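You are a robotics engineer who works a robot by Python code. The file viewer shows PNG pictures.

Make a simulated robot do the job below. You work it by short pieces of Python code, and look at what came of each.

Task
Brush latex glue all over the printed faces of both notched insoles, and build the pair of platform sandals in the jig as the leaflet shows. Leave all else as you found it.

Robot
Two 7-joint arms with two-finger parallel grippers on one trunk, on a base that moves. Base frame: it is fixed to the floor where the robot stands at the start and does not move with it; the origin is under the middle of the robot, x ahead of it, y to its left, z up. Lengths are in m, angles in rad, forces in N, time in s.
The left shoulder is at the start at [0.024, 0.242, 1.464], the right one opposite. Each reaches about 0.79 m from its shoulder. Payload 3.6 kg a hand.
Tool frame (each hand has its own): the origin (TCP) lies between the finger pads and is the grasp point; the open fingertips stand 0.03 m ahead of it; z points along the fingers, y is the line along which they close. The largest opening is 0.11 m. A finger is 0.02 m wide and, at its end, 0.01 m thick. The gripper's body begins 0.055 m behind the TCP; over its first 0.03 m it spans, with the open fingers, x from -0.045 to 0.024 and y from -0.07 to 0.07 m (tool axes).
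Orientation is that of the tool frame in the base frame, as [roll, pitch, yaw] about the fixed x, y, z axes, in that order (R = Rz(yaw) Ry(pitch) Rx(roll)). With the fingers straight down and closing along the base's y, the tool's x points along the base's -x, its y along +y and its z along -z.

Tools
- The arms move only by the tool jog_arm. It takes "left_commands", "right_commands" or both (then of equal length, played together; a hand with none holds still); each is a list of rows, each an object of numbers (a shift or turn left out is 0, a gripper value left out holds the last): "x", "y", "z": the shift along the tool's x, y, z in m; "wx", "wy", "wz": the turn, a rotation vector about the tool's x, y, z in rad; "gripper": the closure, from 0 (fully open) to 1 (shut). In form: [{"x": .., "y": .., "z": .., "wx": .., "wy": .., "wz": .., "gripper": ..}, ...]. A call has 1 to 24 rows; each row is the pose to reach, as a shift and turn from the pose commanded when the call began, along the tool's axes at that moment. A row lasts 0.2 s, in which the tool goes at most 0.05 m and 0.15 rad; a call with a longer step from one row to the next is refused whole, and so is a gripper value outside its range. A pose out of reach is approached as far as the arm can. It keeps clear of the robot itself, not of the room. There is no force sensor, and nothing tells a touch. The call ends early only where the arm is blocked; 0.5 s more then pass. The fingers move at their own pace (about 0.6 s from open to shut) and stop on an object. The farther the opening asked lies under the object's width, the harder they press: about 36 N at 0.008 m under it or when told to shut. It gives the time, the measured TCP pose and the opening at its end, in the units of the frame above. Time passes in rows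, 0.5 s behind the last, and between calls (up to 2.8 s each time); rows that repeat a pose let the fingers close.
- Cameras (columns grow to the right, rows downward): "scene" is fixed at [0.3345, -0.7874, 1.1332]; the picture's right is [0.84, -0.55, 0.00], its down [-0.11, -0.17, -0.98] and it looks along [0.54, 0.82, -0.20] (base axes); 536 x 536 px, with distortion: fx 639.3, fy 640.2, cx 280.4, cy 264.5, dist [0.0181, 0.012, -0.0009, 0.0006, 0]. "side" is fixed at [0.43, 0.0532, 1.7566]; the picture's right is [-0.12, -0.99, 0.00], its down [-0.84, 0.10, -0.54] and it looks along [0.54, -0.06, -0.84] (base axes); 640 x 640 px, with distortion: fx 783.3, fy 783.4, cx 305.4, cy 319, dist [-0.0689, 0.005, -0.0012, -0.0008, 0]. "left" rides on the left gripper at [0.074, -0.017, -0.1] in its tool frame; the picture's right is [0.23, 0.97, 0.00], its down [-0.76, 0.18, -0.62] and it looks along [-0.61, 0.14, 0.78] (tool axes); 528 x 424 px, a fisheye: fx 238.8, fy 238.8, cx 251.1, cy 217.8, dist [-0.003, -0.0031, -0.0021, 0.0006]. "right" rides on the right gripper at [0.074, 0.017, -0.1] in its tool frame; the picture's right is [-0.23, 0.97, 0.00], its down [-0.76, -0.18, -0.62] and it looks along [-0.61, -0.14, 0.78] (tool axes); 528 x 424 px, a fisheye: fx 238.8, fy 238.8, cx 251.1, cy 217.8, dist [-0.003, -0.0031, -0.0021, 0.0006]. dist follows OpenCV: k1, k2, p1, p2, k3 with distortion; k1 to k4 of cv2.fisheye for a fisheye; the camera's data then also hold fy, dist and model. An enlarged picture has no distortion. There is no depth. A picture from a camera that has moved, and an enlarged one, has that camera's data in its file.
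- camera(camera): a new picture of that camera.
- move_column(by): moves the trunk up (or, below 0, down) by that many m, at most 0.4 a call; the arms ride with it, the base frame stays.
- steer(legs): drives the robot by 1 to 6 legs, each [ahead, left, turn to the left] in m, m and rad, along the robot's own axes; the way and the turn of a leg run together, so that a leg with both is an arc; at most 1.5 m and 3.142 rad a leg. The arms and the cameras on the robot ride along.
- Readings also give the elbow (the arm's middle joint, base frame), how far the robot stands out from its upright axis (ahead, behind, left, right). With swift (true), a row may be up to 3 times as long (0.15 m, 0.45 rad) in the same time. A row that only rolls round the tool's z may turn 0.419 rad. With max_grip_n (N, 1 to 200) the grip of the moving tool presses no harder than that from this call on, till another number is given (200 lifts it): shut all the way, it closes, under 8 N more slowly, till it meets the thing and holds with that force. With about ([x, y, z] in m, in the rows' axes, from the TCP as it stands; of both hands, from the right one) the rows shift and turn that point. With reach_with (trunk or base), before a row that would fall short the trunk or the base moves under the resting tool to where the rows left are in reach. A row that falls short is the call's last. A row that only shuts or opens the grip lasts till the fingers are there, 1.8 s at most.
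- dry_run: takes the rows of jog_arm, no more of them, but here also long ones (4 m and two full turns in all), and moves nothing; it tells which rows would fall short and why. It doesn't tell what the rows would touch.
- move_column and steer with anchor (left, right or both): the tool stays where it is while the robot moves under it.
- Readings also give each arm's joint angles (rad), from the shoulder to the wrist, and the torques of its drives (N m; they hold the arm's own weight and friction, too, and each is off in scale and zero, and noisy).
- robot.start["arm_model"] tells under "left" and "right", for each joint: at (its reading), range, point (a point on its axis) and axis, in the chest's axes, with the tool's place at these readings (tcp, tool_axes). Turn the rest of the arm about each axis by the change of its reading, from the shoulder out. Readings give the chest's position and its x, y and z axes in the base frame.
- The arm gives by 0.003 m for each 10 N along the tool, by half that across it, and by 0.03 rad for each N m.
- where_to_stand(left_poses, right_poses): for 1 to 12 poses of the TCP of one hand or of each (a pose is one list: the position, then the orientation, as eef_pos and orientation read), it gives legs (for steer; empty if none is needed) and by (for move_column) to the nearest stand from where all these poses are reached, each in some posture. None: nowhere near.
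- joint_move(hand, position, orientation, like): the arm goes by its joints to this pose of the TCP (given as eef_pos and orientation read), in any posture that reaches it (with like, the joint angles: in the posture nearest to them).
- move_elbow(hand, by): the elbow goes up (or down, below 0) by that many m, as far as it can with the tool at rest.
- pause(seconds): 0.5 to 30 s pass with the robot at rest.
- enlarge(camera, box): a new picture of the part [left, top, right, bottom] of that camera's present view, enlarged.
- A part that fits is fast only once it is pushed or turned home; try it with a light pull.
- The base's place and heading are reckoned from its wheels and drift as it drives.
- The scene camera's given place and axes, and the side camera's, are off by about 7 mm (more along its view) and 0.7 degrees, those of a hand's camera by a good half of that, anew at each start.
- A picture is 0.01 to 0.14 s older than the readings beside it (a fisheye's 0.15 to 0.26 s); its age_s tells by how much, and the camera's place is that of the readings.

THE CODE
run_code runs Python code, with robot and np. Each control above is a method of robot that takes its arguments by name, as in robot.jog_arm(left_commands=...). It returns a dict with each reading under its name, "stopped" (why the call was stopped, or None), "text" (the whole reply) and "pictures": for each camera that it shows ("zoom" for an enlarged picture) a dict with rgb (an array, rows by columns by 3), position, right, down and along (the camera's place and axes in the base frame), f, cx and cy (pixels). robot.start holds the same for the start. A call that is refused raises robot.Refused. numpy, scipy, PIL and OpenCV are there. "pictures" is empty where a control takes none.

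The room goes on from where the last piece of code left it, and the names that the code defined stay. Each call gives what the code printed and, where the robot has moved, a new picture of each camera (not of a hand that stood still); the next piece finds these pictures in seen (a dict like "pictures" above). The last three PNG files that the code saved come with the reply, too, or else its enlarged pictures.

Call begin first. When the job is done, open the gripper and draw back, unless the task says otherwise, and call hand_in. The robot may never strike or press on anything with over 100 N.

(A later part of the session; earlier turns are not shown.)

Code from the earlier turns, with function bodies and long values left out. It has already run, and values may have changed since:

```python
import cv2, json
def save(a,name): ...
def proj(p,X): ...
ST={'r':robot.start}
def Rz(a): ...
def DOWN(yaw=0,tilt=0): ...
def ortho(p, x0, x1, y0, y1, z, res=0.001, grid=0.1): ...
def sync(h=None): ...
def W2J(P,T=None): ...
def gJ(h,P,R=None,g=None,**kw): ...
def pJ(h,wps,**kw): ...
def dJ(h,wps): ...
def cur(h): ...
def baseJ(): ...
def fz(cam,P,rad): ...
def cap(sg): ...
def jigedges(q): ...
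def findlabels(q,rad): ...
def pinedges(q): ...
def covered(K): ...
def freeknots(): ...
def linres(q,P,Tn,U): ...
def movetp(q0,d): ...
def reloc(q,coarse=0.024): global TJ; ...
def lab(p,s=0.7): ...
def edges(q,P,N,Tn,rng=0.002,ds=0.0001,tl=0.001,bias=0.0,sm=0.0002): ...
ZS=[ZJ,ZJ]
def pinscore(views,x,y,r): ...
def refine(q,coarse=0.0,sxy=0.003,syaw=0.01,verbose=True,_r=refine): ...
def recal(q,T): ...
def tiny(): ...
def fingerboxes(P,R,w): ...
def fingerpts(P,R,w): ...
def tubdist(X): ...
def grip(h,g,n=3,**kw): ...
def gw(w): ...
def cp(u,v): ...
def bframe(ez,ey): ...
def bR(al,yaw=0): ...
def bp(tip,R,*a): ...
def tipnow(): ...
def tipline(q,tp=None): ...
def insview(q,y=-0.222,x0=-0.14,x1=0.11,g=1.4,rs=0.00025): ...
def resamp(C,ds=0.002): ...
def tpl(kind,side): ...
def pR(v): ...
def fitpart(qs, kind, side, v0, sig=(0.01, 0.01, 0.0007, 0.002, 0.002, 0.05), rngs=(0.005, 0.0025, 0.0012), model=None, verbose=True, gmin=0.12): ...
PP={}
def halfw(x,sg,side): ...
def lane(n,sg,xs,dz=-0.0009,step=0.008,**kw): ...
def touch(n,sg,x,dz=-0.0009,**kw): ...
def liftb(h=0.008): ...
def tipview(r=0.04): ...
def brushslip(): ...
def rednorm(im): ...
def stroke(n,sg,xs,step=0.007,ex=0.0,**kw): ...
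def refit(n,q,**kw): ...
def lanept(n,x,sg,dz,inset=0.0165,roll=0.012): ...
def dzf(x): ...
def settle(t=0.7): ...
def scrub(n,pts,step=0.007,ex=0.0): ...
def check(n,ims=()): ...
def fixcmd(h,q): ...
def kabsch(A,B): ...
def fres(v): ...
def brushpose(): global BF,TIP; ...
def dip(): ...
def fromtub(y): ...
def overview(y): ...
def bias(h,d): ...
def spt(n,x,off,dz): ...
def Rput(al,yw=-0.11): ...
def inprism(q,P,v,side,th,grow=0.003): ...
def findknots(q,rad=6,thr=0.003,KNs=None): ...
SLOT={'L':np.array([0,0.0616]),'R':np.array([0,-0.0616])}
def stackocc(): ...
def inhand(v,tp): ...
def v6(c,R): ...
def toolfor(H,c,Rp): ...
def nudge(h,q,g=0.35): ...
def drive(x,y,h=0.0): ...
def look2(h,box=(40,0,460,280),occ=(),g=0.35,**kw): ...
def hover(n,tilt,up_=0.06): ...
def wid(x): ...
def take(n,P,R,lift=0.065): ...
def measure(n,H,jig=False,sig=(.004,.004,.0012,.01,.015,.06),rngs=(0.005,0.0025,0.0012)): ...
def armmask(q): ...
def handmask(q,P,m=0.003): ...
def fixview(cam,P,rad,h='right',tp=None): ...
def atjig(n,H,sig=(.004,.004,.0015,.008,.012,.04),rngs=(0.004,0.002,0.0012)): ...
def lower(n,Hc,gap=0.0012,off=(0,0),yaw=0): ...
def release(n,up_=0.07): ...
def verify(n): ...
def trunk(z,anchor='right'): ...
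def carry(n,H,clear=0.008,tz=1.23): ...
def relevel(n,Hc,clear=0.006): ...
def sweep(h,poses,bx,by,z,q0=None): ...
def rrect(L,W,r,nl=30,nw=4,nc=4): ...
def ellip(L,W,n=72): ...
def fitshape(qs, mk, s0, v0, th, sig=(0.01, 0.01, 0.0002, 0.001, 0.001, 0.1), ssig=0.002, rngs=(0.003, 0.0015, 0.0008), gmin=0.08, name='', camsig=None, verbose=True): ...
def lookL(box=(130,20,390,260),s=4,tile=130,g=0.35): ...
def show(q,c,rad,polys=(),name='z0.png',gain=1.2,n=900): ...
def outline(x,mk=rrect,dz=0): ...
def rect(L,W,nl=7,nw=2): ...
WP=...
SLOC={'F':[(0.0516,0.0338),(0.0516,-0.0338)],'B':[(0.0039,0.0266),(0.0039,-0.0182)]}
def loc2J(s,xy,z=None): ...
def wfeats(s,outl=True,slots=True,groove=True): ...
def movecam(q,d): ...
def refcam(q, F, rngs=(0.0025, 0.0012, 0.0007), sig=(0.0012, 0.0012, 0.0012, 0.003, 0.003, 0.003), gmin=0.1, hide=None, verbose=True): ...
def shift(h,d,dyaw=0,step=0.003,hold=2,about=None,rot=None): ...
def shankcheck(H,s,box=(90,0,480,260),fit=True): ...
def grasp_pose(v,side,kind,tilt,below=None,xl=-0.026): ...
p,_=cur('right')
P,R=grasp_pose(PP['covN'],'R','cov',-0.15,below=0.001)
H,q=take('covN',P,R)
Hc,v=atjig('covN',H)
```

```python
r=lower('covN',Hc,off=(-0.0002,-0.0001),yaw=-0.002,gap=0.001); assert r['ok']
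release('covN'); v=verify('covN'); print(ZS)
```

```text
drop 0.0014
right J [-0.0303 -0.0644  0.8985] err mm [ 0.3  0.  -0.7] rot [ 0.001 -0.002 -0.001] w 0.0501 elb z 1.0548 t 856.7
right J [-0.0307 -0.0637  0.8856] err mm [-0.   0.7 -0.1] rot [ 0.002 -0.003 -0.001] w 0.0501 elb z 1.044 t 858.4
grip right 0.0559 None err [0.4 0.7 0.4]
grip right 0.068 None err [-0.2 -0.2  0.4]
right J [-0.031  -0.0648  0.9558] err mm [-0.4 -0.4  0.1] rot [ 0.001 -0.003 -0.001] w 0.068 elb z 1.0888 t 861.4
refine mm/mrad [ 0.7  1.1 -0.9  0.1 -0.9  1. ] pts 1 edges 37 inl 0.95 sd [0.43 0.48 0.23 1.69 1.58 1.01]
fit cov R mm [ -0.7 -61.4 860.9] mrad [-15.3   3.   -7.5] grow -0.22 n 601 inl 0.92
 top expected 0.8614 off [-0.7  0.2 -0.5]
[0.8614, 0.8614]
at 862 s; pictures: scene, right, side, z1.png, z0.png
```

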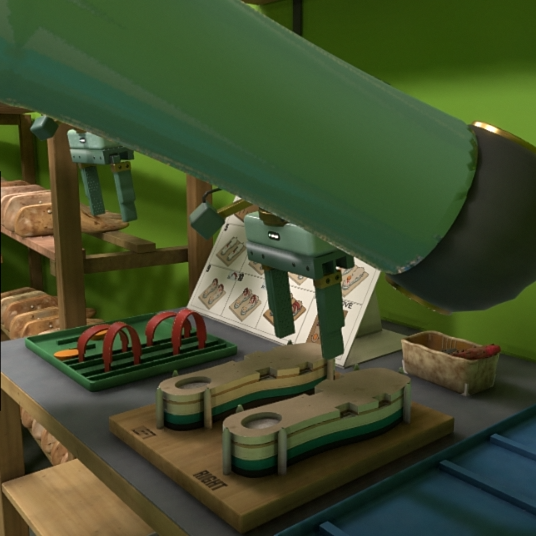

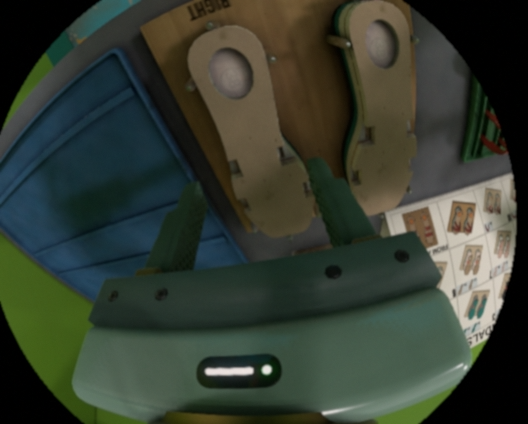

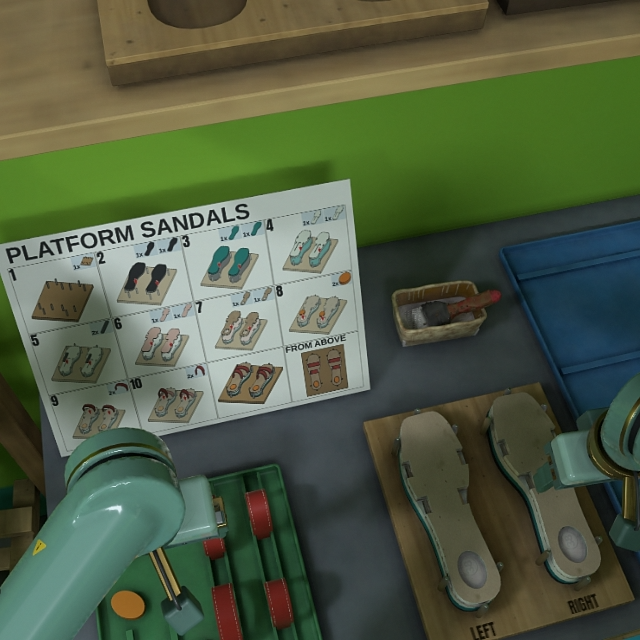

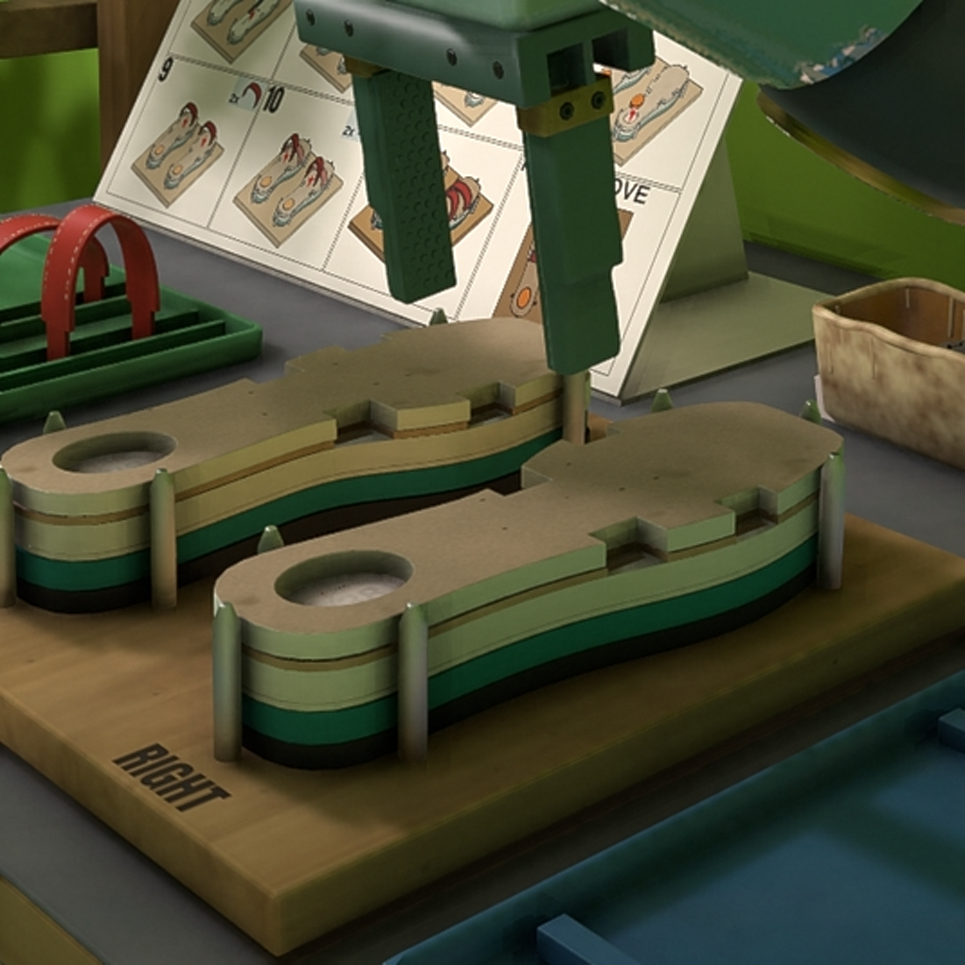

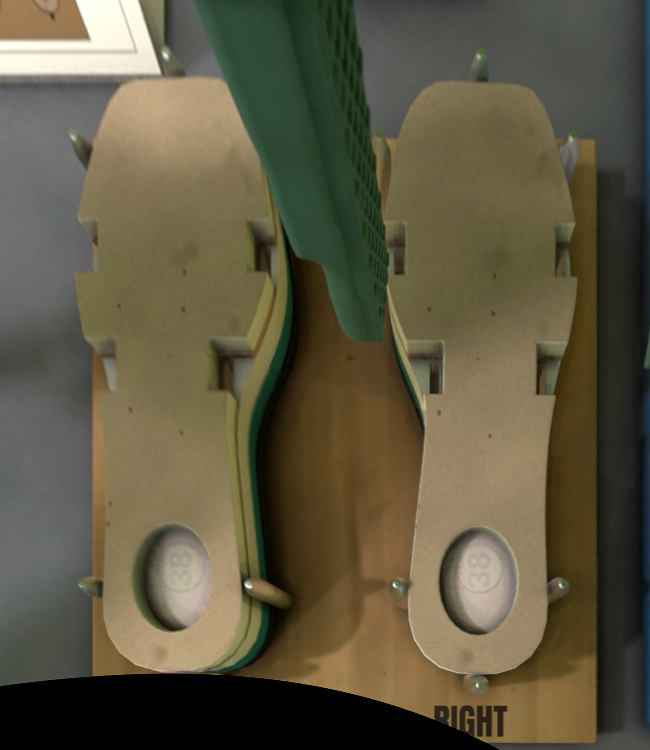

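```python
p,R=cur('right'); pJ('right',[((p[0],p[1],0.99),R),((-0.08,-0.42,1.0),DOWN(0,-0.15),gw(0.09))]); print(W2J(ST['r']['right_elbow']))
sync('left')
w=[((-0.03,0.2,1.0),DOWN(0,-0.1),gw(0.11)),((0.0,0.035,0.98),DOWN(0,0))]
t=dJ('left',w+[((0.09,0.08,0.96),DOWN(0,0)),((0.09,-0.04,0.96),DOWN(0,0))]); print(t)
pJ('left',w); q=lookL((70,0,490,280),s=3,tile=140,g=0); q['occ']=stackocc(); q=refine(q,sxy=0.0015,syaw=0.003); q['occ']=[]; QC0=q
save(np.clip(ortho(q,-0.15,0.15,-0.13,0.13,0.8614,0.0003,0)*1.2,0,255),'z0.png')
```

```text
right J [-0.0806 -0.4189  1.0012] err mm [-0.6  1.1  1.2] rot [ 0.002  0.001 -0.002] w 0.0904 elb z 1.2273 t 864.6
[-0.3843 -0.5022  1.2273]
left hand would fall short: row 4 (row 4: joint 2 at its end (1 is at the shoulder); short by 0.011 m and 0.0 rad; the last pose is in reach with the trunk moved by -0.05 m; with reach_with the robot looks for a place from which the rows are in reach)
left J [0.0002 0.0327 0.9815] err mm [ 0.2 -2.3  1.5] rot [0.006 0.    0.003] w 0.1099 elb z 1.1579 t 867.2
refine mm/mrad [ 0.4  0.1 -0.2  0.5 -0.3 -0.4] pts 1 edges 49 inl 1.0 sd [0.5  0.51 0.16 1.62 1.4  0.89]
at 868 s; pictures: scene, right, left, side, z0.png
```

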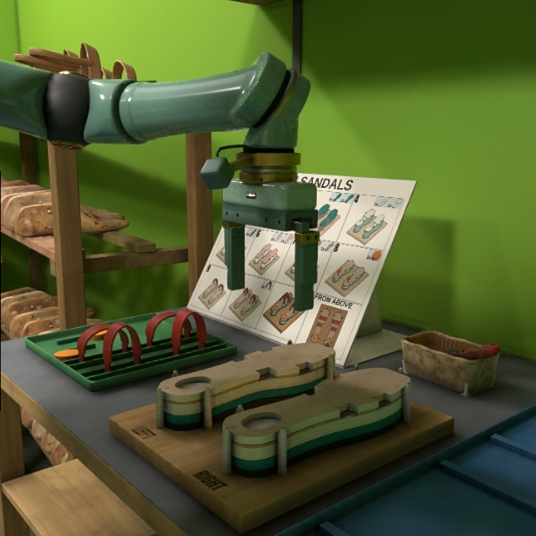

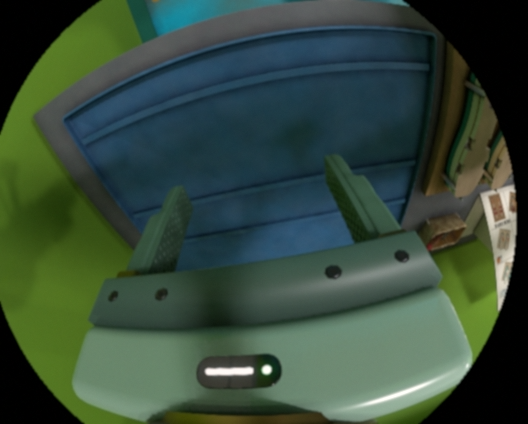

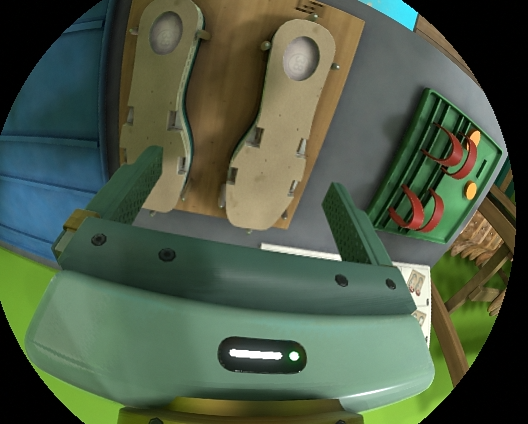

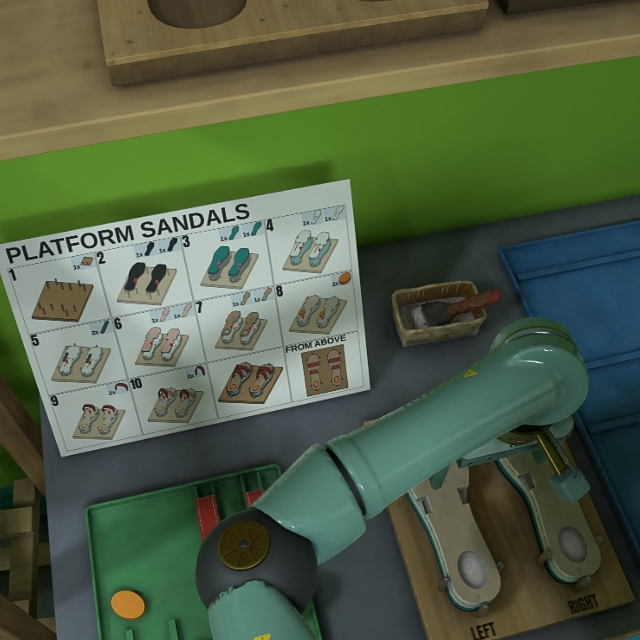

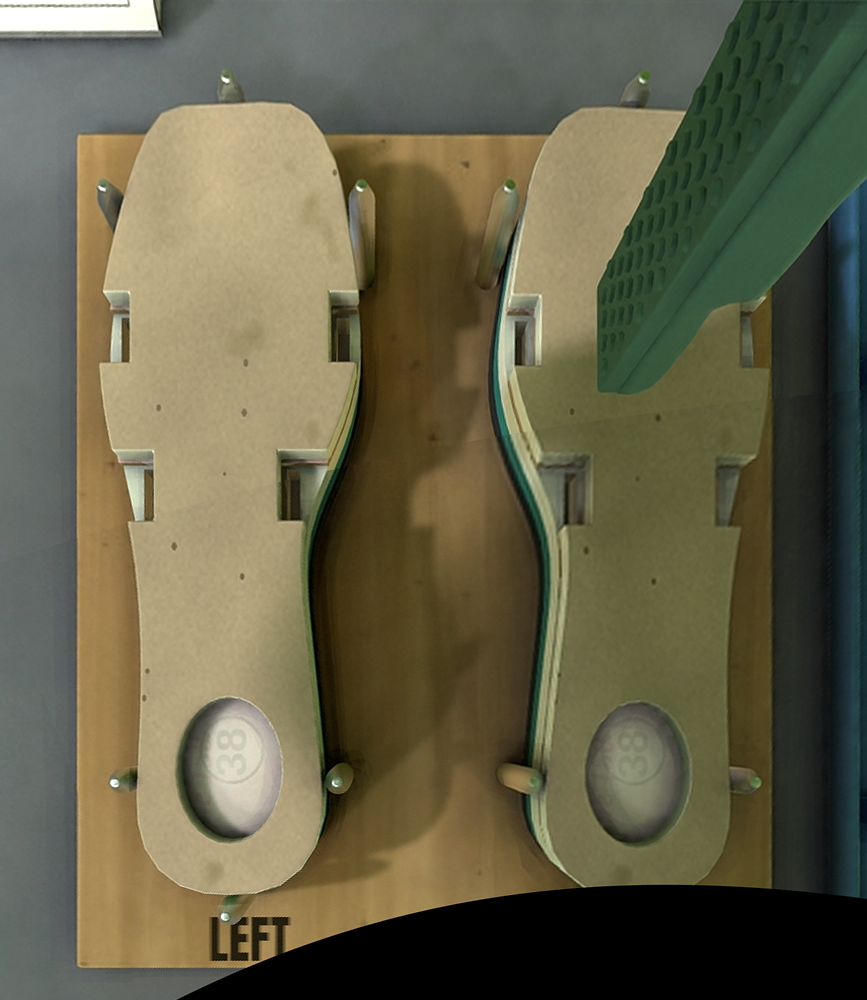

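```python
CP={s:fitpart(QC0,'cov',s,np.r_[SLOT[s],0.8612,0,0,0],sig=(.003,.003,.0001,.001,.001,.02),rngs=(0.002,0.001)) for s in 'LR'}
HO={s:fitshape(QC0,ellip,(0.044,0.032),[xy[0],xy[1],0.8612,0,0,CP[s][5]],0,sig=(.002,.002,.00001,.0001,.0001,.03),rngs=(0.001,0.0006),name='hole'+s) for s,xy in (('L',(-0.0809,0.0611)),('R',(-0.082,-0.0614)))}
QC={}
for s,P in (('L',(0.085,0.078,0.97)),('R',(0.06,-0.03,0.97))):
    R=DOWN(0,0.0 if s=='L' else -0.0); t=dJ('left',[(P,R)])
    if 'every' not in t: print(t); continue
    gJ('left',P,R); QC[s]=lookL((70,0,490,280),s=4,tile=140,g=0)
ims=[np.clip(ortho(QC[s],-0.02,0.08,SLOT[s][1]-0.05,SLOT[s][1]+0.05,0.8504,0.00015,0)*1.3,0,255) for s in QC]
save(np.hstack(ims),'z0.png')
```

```text
fit cov L mm [  0.5  61.2 861.1] mrad [0.1 1.4 5.4] grow -0.32 n 224 inl 0.63
fit cov R mm [ -1.1 -61.6 861.2] mrad [-0.   0.2 -3.9] grow -0.6 n 168 inl 0.73
fit holeL mm [-80.8  61.3 861.2] mrad [  0.    0.  -38.4] size [43.54 32.27] n 72 inl 0.94
fit holeR mm [-82.2 -61.2 861.2] mrad [  0.   -0.  -10.7] size [43.24 31.32] n 72 inl 1.0
left J [0.0874 0.0752 0.9703] err mm [ 2.4 -2.8  0.3] rot [0.006 0.002 0.001] w 0.1099 elb z 1.158 t 869.0
left J [ 0.0599 -0.0303  0.9696] err mm [-0.1 -0.3 -0.4] rot [0.006 0.    0.003] w 0.1099 elb z 1.1663 t 870.8
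at 871 s; pictures: scene, left, side, z0.png
```

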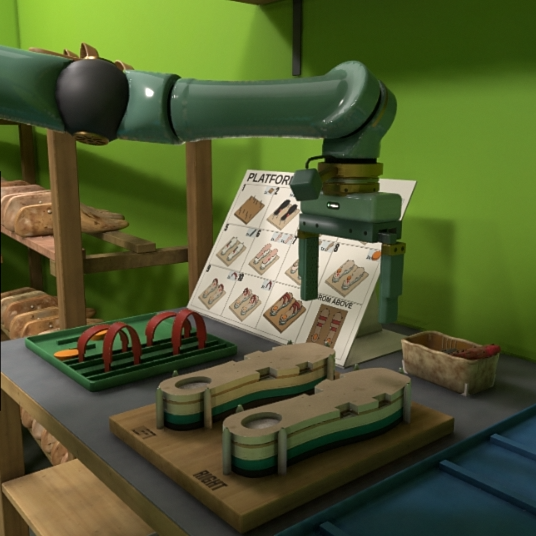

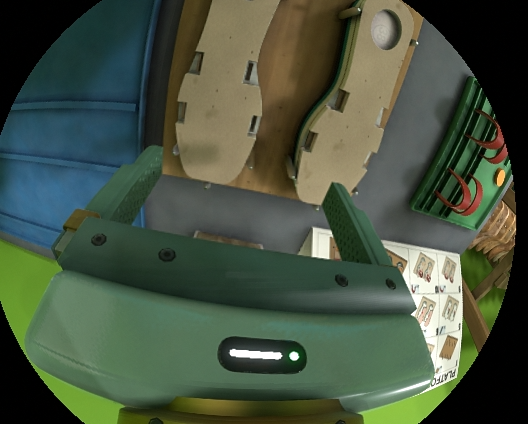

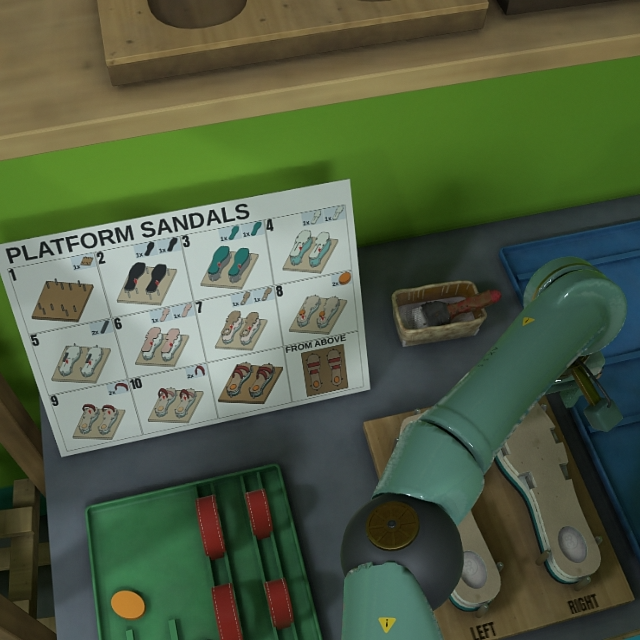

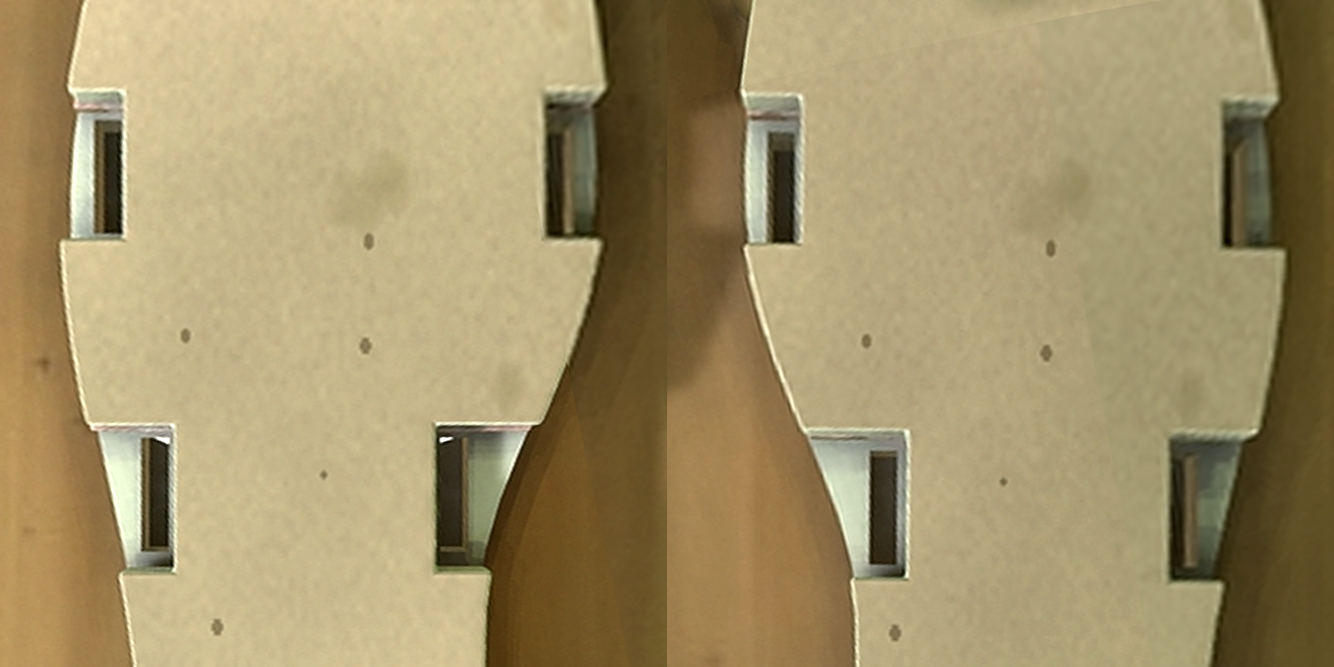

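```python
ZC=0.8612
def notches(s,Ln=0.0213,di=0.0039):
    P=[];N=[]; f=1 if s=='L' else -1
    for (x,y),sg in zip(SLOC['F']+SLOC['B'],(1,-1,1,-1)):
        yi=y-sg*di
        for t in np.linspace(-1,1,9): P.append([x+t*(Ln/2-0.0015),yi*f,0]); N.append([0,sg*f,0])
        for e in(-1,1):
            for d in(0.0015,0.003,0.0045,0.006): P.append([x+e*Ln/2,(yi+sg*d)*f,0]); N.append([-e,0,0])
    P=np.array(P,float);N=np.array(N,float); return P,N,np.c_[-N[:,1],N[:,0],N[:,2]]
for s in 'LR':
    q=QC[s]; q['occ']=[]
    # slot edges that the cover does not hide
    F=[]
    for p,n,t,_ in wfeats(s,outl=False,groove=False):
        hit=q['position']+(p-q['position'])*((ZC-q['position'][2])/(p[:,2]-q['position'][2]))[:,None]
        c=p.mean(0); sg=np.sign(c[1]-SLOT[s][1]-(0.004 if s=='L' else -0.004)*(c[0]<0.02)); m=(abs(hit[:,0]-c[0])<0.0098)&((hit[:,1]-c[1])*sg>-0.0032)
        F.append((p[m],n[m],t[m],None))
    q2=refcam(q,F,rngs=(0.0015,0.0008,0.0004),sig=(.0015,.0015,.0004,.001,.001,.003),gmin=0.25); QC[s+'2']=q2
    x=fitshape(q2,lambda a,b:notches(s,a,b),(0.0213,0.0039),np.r_[CP[s][:2],ZC,0,0,CP[s][5]],0,sig=(.002,.002,.00001,.0001,.0001,.02),rngs=(0.001,0.0005),name='notch'+s,gmin=0.15)
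    print(s,'cover - white',np.round((x[:2]-WP[s][:2])*1000,2),round((x[5]-WP[s][5])*1000,1)); CP[s+'n']=x
ims=[]
for s in 'LR':
    o=np.clip(ortho(QC[s+'2'],-0.02,0.08,SLOT[s][1]-0.05,SLOT[s][1]+0.05,0.8504,0.00015,0)*1.3,0,255).astype(np.uint8)
    for p,n,t,_ in wfeats(s,outl=False,groove=False):
        for x,y,_ in p: cv2.circle(o,(int(round((SLOT[s][1]+0.05-y)/0.00015)),int(round((0.08-x)/0.00015))),1,(255,0,255),-1)
    ims.append(o)
save(np.hstack(ims),'z0.png')
```

```text
refcam [-1.1 -0.5  1.  -0.1  0.4  1. ] n 45 inl 1.0 sd [0.16 0.18 0.29 1.   0.99 1.66]
fit notchL mm [  0.6  61.1 861.2] mrad [-0. -0.  2.] size [21.25  3.5 ] n 68 inl 0.93
L cover - white [-0.12 -0.72] 1.9
refcam [-0.5  0.2  0.1 -0.   0.   1.7] n 41 inl 1.0 sd [0.15 0.14 0.3  0.99 0.99 1.48]
fit notchR mm [ -0.9 -61.7 861.2] mrad [ 0.   0.  -6.9] size [20.97  3.58] n 68 inl 0.96
R cover - white [-0.39  0.29] -3.7
at 871 s; pictures: z0.png
```

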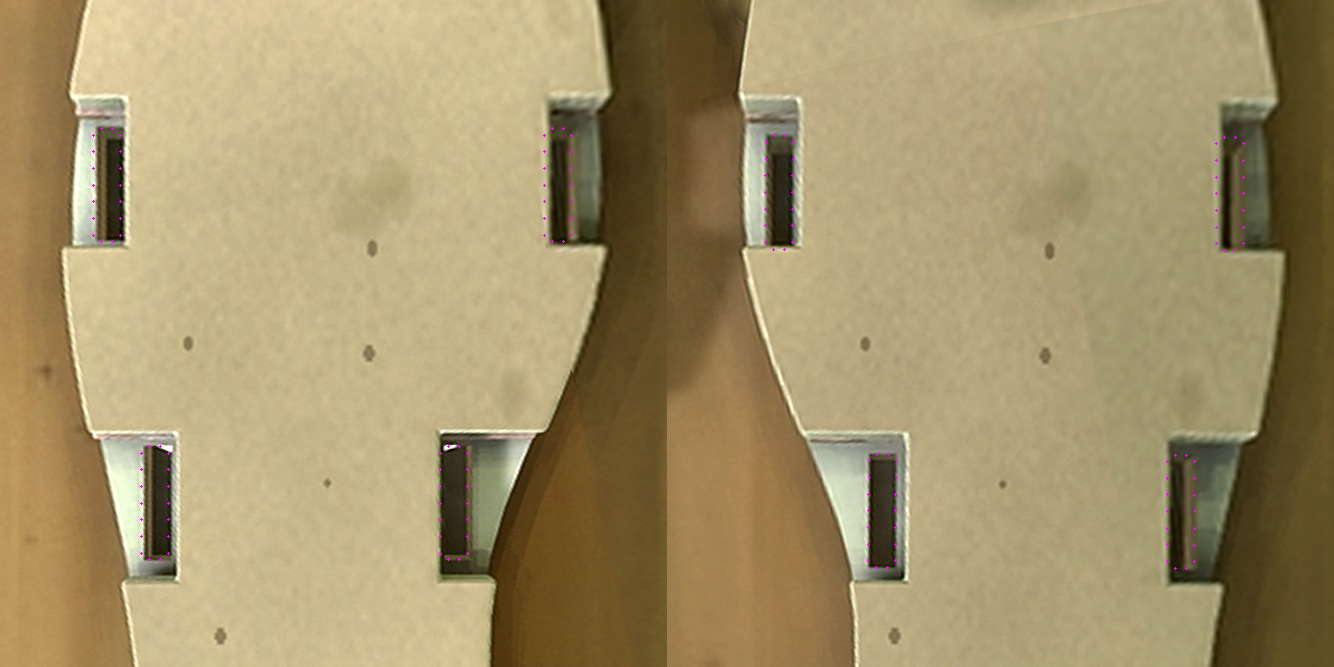

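```python
PQ=[]
for P,R in [((-0.02,0.2,0.97),DOWN(0,0)),((-0.03,0.385,0.93),DOWN(0,0)),((-0.10,0.44,0.92),DOWN(0,0))]:
    t=dJ('left',[(P,R)])
    if 'every' not in t: print(t); break
    r=gJ('left',P,R,gw(0.10)); assert r['ok']
    if P[1]>0.3: PQ.append(lookL((70,0,490,280),s=4,tile=140))
print(r['left_joint angles'],W2J(r['left_elbow']))
save(np.hstack([np.clip(ortho(q,-0.135,0.015,0.33,0.49,0.8115,0.00022,0.01)*1.2,0,255) for q in PQ]),'z0.png')
print([q['position'] for q in PQ])
```

```text
left J [-0.019   0.1982  0.9696] err mm [ 1.  -1.8 -0.4] rot [0.004 0.    0.001] w 0.1 elb z 1.1524 t 873.3
left J [-0.0287  0.3841  0.9296] err mm [ 1.3 -0.9 -0.4] rot [0.006 0.    0.001] w 0.1 elb z 1.1482 t 875.0
left J [-0.1001  0.4396  0.9196] err mm [-0.1 -0.4 -0.4] rot [ 0.006 -0.001  0.001] w 0.1 elb z 1.1809 t 876.7
[1.018, 1.367, -1.225, 2.044, 1.796, -1.625, 1.173] [-0.3378  0.5921  1.1809]
[array([-0.0995,  0.3705,  1.0331]), array([-0.1707,  0.4254,  1.0225])]
at 877 s; pictures: scene, left, side, z0.png
```

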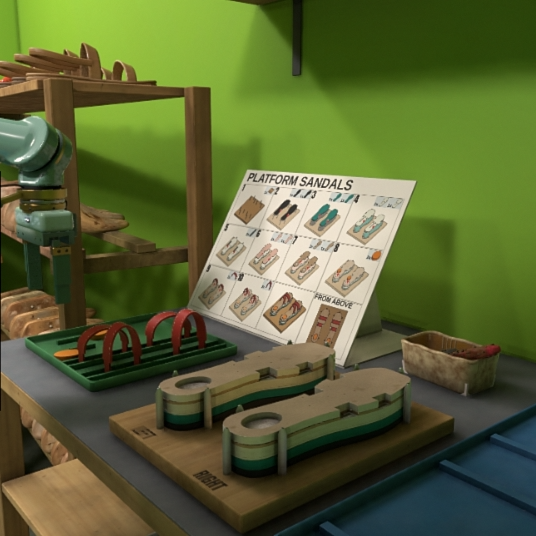

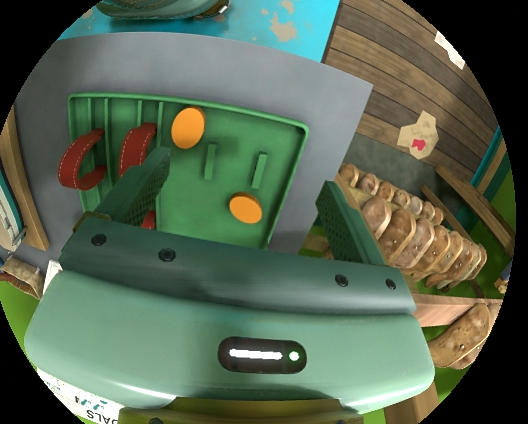

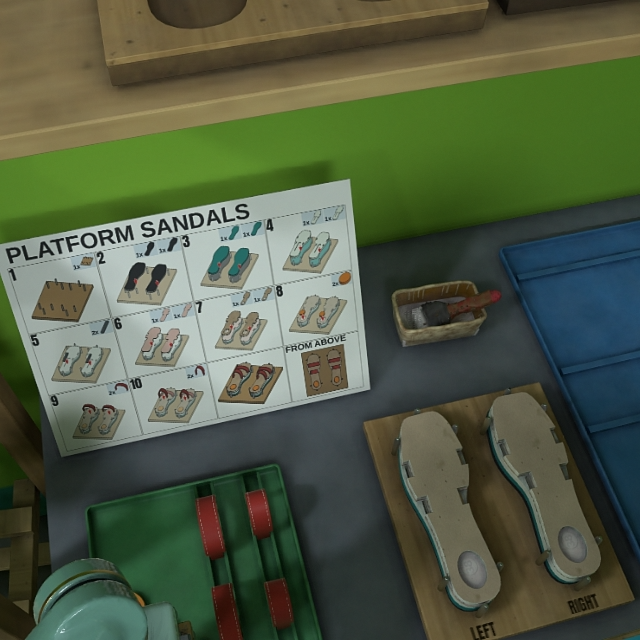

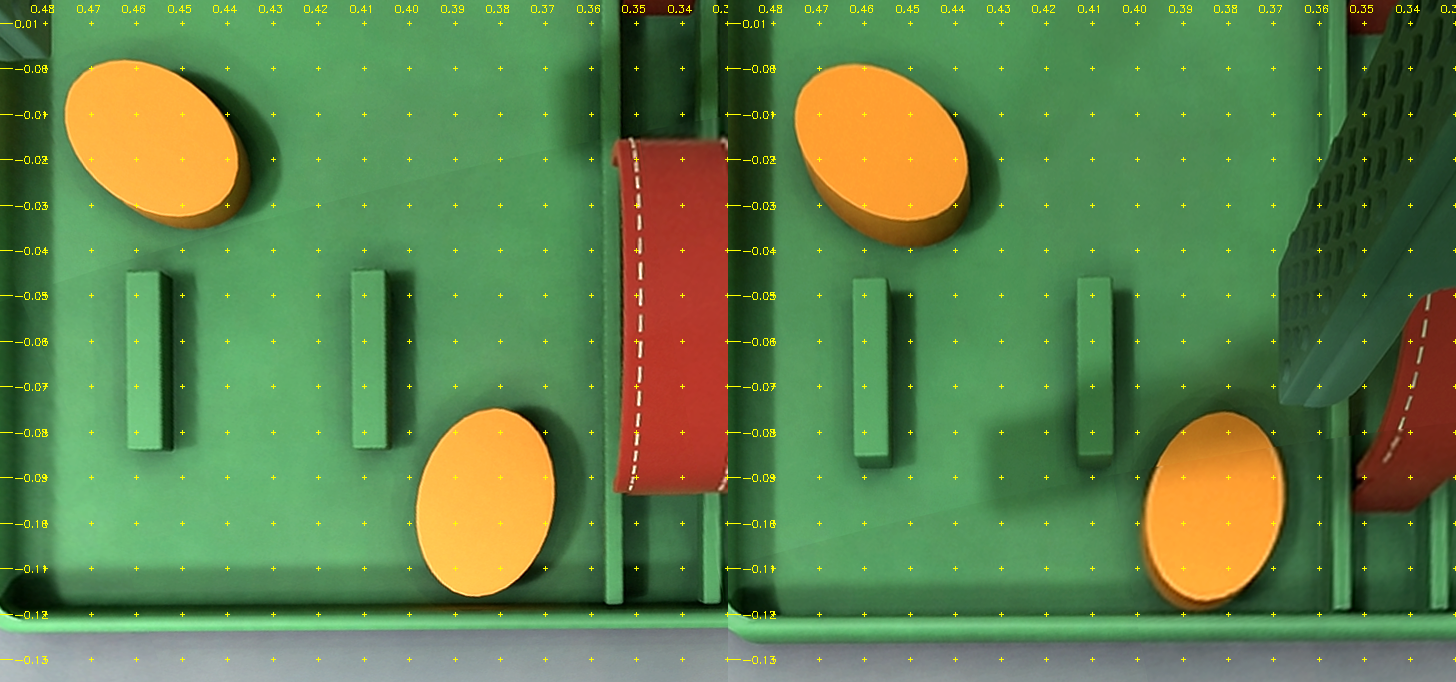

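```python
PAD=[]
for nm,v0 in (('p1',[-0.0155,0.456,0.812,0,0,1.0]),('p2',[-0.0955,0.383,0.812,0,0,-0.2])):
    for q in PQ: x=fitshape(q,ellip,(0.042,0.030),v0,0,sig=(.003,.003,.00001,.0001,.0001,.2),rngs=(0.002,0.001,0.0006),name=nm)
    PAD.append(fitshape(PQ[0],ellip,(0.042,0.030),v0,0,sig=(.003,.003,.00001,.0001,.0001,.2),rngs=(0.002,0.001,0.0006),verbose=False))
q=PQ[1]; tp,tR=q['tp']; res=0.0001
def toolplane(q,x,y0,y1,z0,z1,res=0.0001,grid=0.005):
    tp,tR=q['tp']; Z,Y=np.meshgrid(np.arange(z0,z1,res),np.arange(y0,y1,res),indexing='ij')
    uv=proj(q,tp+np.c_[np.full(Z.size,x),Y.ravel(),Z.ravel()]@tR.T).reshape(*Z.shape,2).astype(np.float32)
    im=cv2.remap(np.ascontiguousarray(q['rgb']),uv[...,0],uv[...,1],cv2.INTER_CUBIC).copy()
    if grid:
        for z in np.arange(np.ceil(z0/grid)*grid,z1,grid):
            cv2.putText(im,f'{z*1000:.0f}',(2,int((z-z0)/res)+4),0,0.35,(255,255,0),1)
            for y in np.arange(np.ceil(y0/grid)*grid,y1,grid): cv2.drawMarker(im,(int(round((y-y0)/res)),int(round((z-z0)/res))),(255,255,0),cv2.MARKER_CROSS,5,1)
        for y in np.arange(np.ceil(y0/grid)*grid,y1,grid): cv2.putText(im,f'{y*1000:.0f}',(int((y-y0)/res)-8,12),0,0.35,(255,255,0),1)
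    return im
save(np.hstack([toolplane(q,0.0095,-0.08,-0.04,-0.03,0.04),toolplane(q,0.0095,0.04,0.08,-0.03,0.04)]),'z0.png'); print(q['w'])
```

```text
fit p1 mm [-15.5 456.6 812. ] mrad [ -0.   0. 945.] size [41.55 29.77] n 67 inl 1.0
fit p1 mm [-16.6 456.3 812. ] mrad [ -0.    0.  946.3] size [41.55 29.69] n 72 inl 1.0
fit p2 mm [-95.5 383.3 812. ] mrad [  -0.     0.  -211.3] size [41.59 29.68] n 72 inl 1.0
fit p2 mm [-96.4 383.1 812. ] mrad [   0.     0.  -197.1] size [41.65 29.77] n 68 inl 1.0
0.1
at 877 s; pictures: z0.png
```

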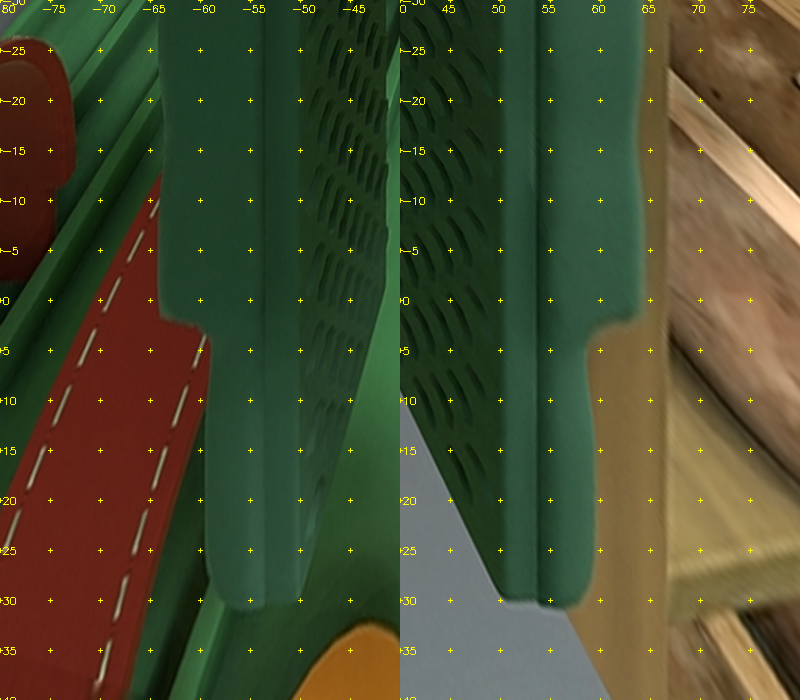

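```python
ZP=0.8106; PS=(0.042,0.030)
a=PAD[0].copy(); R=DOWN(a[5],0); w=[((a[0],a[1],0.92),R,gw(0.04)),((a[0],a[1],0.862),R,None,0.02)]
t=dJ('left',w+[((a[0],a[1],0.835),R)]); print(t); assert 'every' in t
r=pJ('left',w); q=lookL(); a[2]=ZP
a=fitshape(q,ellip,PS,a[:6],0,sig=(.003,.003,.00001,.0001,.0001,.2),rngs=(0.003,0.001,0.0006),name='pad1')
R=DOWN(a[5],0); P=np.r_[a[:2],ZP-0.0045+0.03]
show(q,a[:3],0.05,[outline(a,ellip)]+[f[:5] for f in fingerboxes(P,R,0.036)]); print(r['left_joint angles'],W2J(r['left_elbow']))
```

```text
every row is in reach
left J [-0.0159  0.4549  0.8625] err mm [-0.4 -1.6  0.5] rot [-0.003  0.003 -0.001] w 0.0401 elb z 1.1297 t 879.8
fit pad1 mm [-15.5 456.8 810.6] mrad [ -0.    0.  939.6] size [41.93 29.85] n 72 inl 0.99
[1.03, 1.094, -1.239, 1.585, 1.745, -1.576, 1.887] [-0.2716  0.5584  1.1297]
at 880 s; pictures: scene, left, side, z0.png
```

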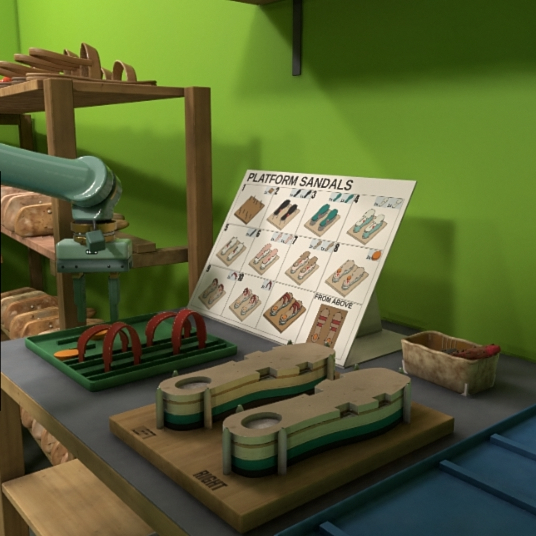

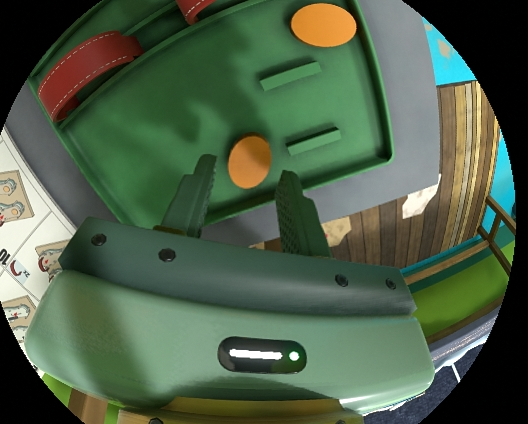

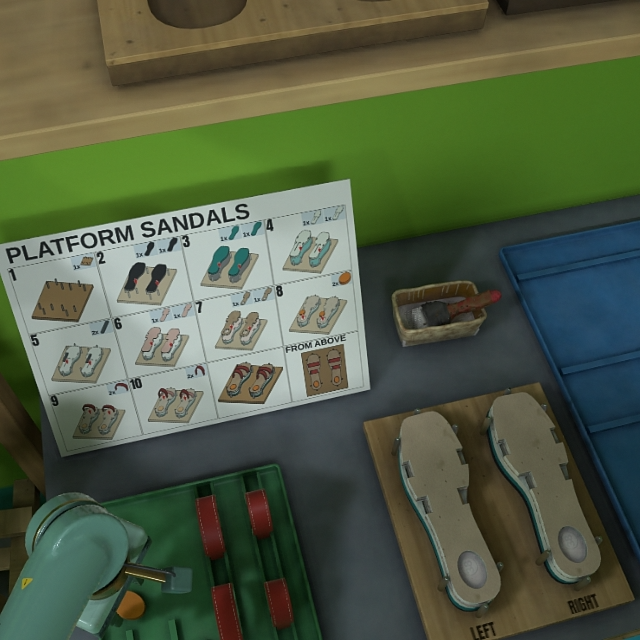

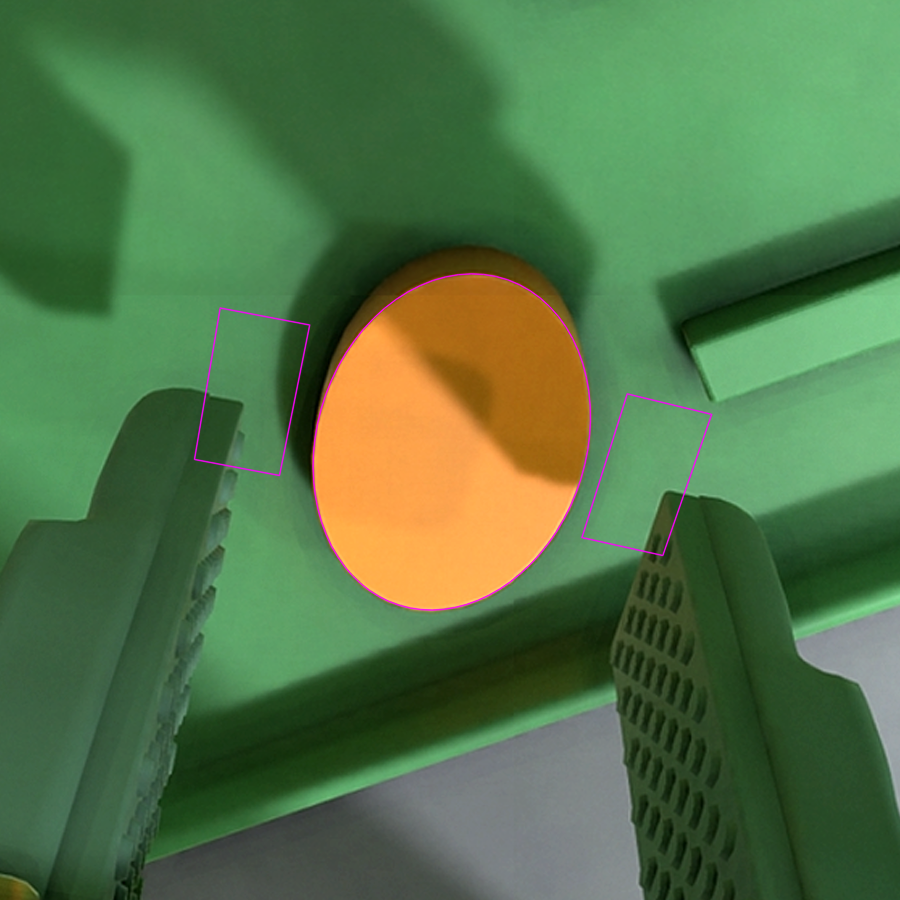

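```python
P=P-R[:,0]*0.002
r=pJ('left',[(P+[0,0,0.008],R,gw(0.036),0.008),(P,R,None,0.003)],hold=2)
r=grip('left',1.0,5,max_grip_n=20)
r=pJ('left',[(P+[0,0,0.005],R,None,0.0025),(P+[0,0,0.04],R,None,0.015)])
q=lookL(g=0); qq=dict(q); tp=qq.pop('tp'); H0=inhand(a[:6],(P,R)); v0=v6(tp[0]+tp[1]@H0[0],tp[1]@H0[1])
x=fitshape(q,ellip,(0.0419,0.0299),v0,0,name='pad in hand',ssig=0.00005,sig=(.002,.002,.001,.005,.03,.1),rngs=(0.002,0.001,0.0006))
HP=inhand(x[:6],tp); print(HP,q['w']); show(q,x[:3],0.04,[outline(x,ellip)]); show(fz('scene',x[:3],0.04),x[:3],0.04,[outline(x,ellip)],'z1.png',n=600)
```

```text
left J [-0.0149  0.457   0.836 ] err mm [-0.5 -1.4 -0.1] rot [-0.003  0.003  0.003] w 0.036 elb z 1.1203 t 882.1
grip left 0.0292 None err [ 0.8 -1.   1.4]
left J [-0.014   0.4587  0.8769] err mm [0.3 0.3 0.8] rot [0.003 0.    0.003] w 0.0292 elb z 1.1371 t 885.1
fit pad in hand mm [-14.9 457.7 850.1] mrad [  2.   17.2 936.9] size [41.9 29.9] n 42 inl 0.86
(array([0.001 , 0.0003, 0.0262]), array([[-0.9999, -0.0061, -0.0106],
       [-0.0059,  0.9999, -0.0132],
       [ 0.0107, -0.0132, -0.9999]])) 0.0292
at 886 s; pictures: scene, left, side, z0.png, z1.png
```

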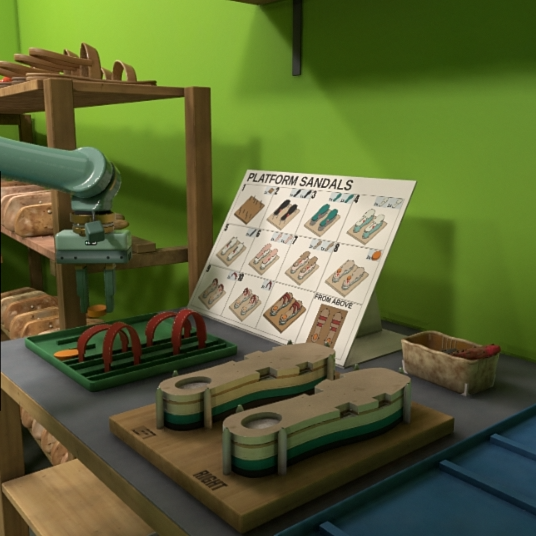

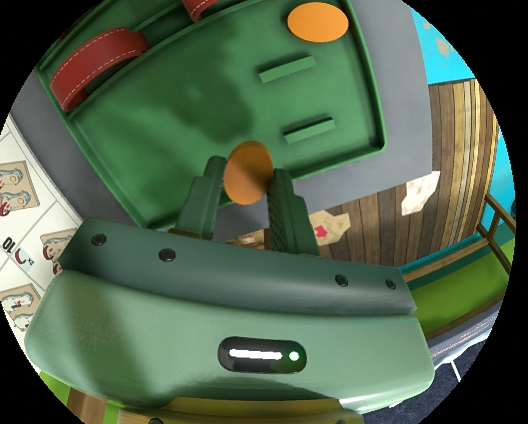

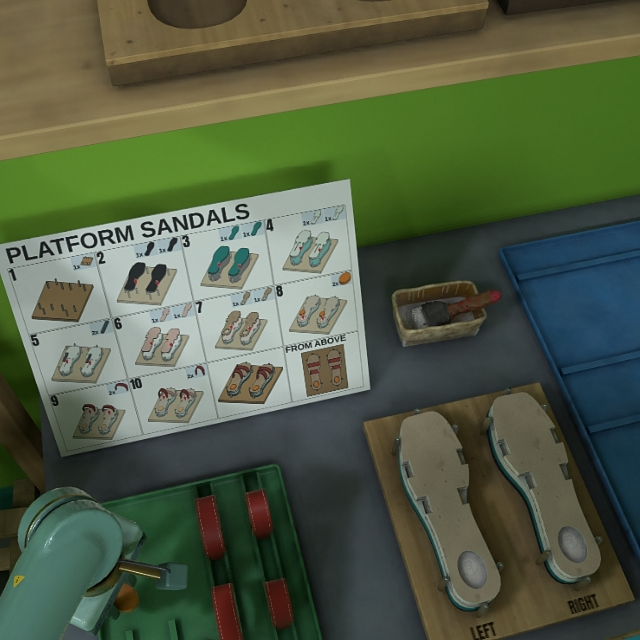

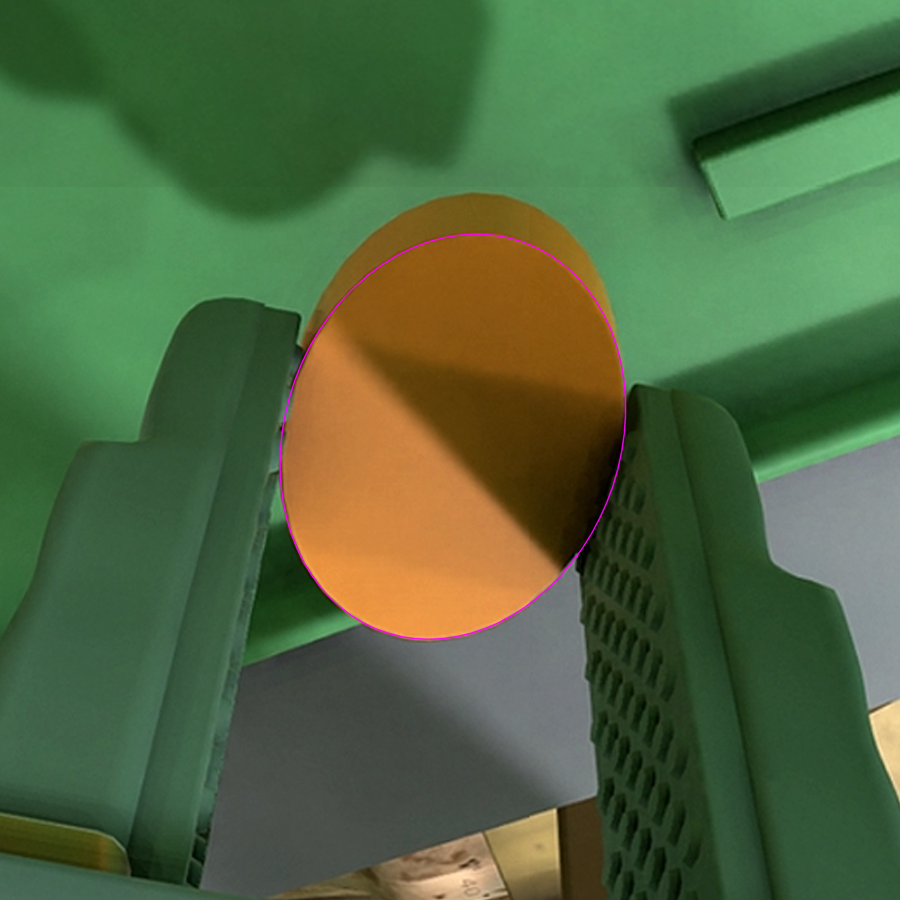

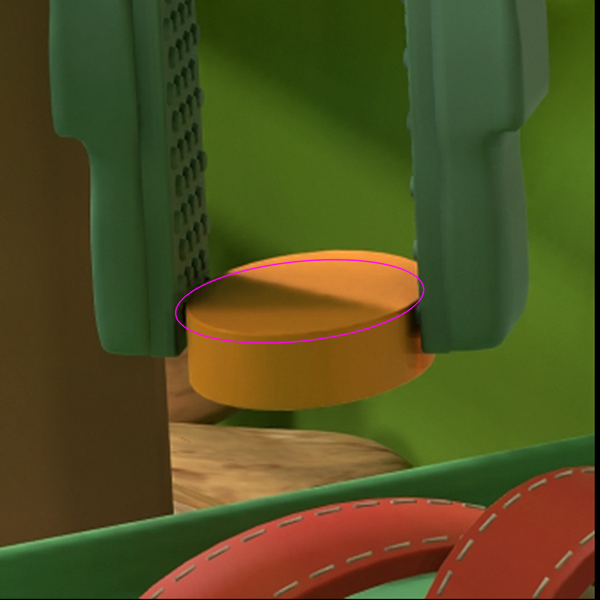

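```python
CV={'L':np.r_[0.0005,0.0613,ZC,0,0,0.004],'R':np.r_[-0.001,-0.0616,ZC,0,0,-0.006]}
for s in 'LR':   # notch fit in the picture that also gave the holes
    x=fitshape(QC0,lambda a,b:notches(s,a,b),(0.0212,0.0036),CV[s],0,sig=(.002,.002,.00001,.0001,.0001,.01),ssig=0.0002,rngs=(0.001,0.0005),name='notch'+s,gmin=0.15)
def cfeats(s,outl=True,hole=True,notch=True):
    c=CV[s][:3]; Rp=Rz(CV[s][5]); F=[]
    if outl: P,N,T=tpl('cov',s); P=P-N*0.0003; F.append((c+P@Rp.T,N@Rp.T,T@Rp.T,0.0))
    if notch: P,N,T=notches(s,0.0212,0.0036); F.append((c+P@Rp.T,N@Rp.T,T@Rp.T,0.0))
    if hole: P,N,T=ellip(0.0434,0.0315,48); F.append((np.r_[HO[s][:2],ZC]+P@Rp.T,-N@Rp.T,T@Rp.T,None))
    return F
TP=0.010
def padcheck(H,s,fit=True):
    q=lookL((60,0,420,260),s=3,tile=130,g=0); v0=v6(q['tp'][0]+q['tp'][1]@H[0],q['tp'][1]@H[1]); x0=np.r_[v0,0.0419,0.0299]
    q=refcam(q,cfeats('L')+cfeats('R'),hide=[np.vstack([outline(x0,ellip),outline(x0,ellip,dz=-TP)])],sig=(.0012,.0012,.0012,.002,.002,.003))
    v0=v6(q['tp'][0]+q['tp'][1]@H[0],q['tp'][1]@H[1]); x=np.r_[v0,0.0419,0.0299]
    zc=fixview('scene',v0[:3],0.05,h='left',tp=q['tp'])
    if fit: x=fitshape([q,zc],ellip,(0.0419,0.0299),v0,TP,name='pad',ssig=0.0001,sig=(.0015,.001,.0015,.01,.02,.03),rngs=(0.0015,0.0008))
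    g=np.r_[HO[s][:2],ZC]; bc=x[:3]-pR(x)[1][:,2]*TP
    print(' off hole mm',np.round((bc[:2]-g[:2])*1000,1),'yaw',round(x[5]-CV[s][5],4),'bottom above cover',round((bc[2]-ZC)*1000,1),'tips',round((q['tp'][0][2]-0.03-ZC)*1000,1))
    go=outline(np.r_[g,0,0,CV[s][5],0.0434,0.0315],ellip)
    show(q,x[:3],0.04,[outline(x,ellip),outline(x,ellip,dz=-TP),go],gain=1.4,n=800); show(zc,x[:3],0.04,[outline(x,ellip),outline(x,ellip,dz=-TP),go],'z1.png',gain=1.3,n=700)
    return x,q
HP=(HP[0],DOWN(0,0).T)
p,R=cur('left'); P1,R1=toolfor(HP,np.r_[HO['L'][:2],ZC+TP+0.006],Rz(CV['L'][5]))
w=[((p[0],p[1],0.94),R,None,0.02),((P1[0],P1[1],0.94),R1,None,0.03),(P1,R1,None,0.015)]
t=dJ('left',w); print(t); assert 'every' in t
r=pJ('left',w,hold=2); x,q=padcheck(HP,'L')
```

```text
fit notchL mm [  0.4  61.3 861.2] mrad [-0.   0.   0.9] size [20.95  3.76] n 68 inl 1.0
fit notchR mm [ -1.  -61.9 861.2] mrad [ 0.   0.  -6.4] size [21.01  4.04] n 58 inl 1.0
every row is in reach
left J [-0.0795  0.0595  0.9034] err mm [ 0.4 -1.6 -0. ] rot [-0.003  0.002  0.001] w 0.0292 elb z 1.088 t 890.4
refcam [ 1.  -0.9  0.1 -3.3 -2.9 -2.3] n 139 inl 0.71 sd [0.11 0.09 0.17 1.38 1.48 0.79]
fit pad mm [-80.2  60.3 877.6] mrad [-0.7  7.  -0.8] size [41.88 29.91] n 54 inl 1.0
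 off hole mm [ 0.6 -1. ] yaw -0.0048 bottom above cover 6.4 tips 12.7
at 891 s; pictures: scene, left, side, z0.png, z1.png
```

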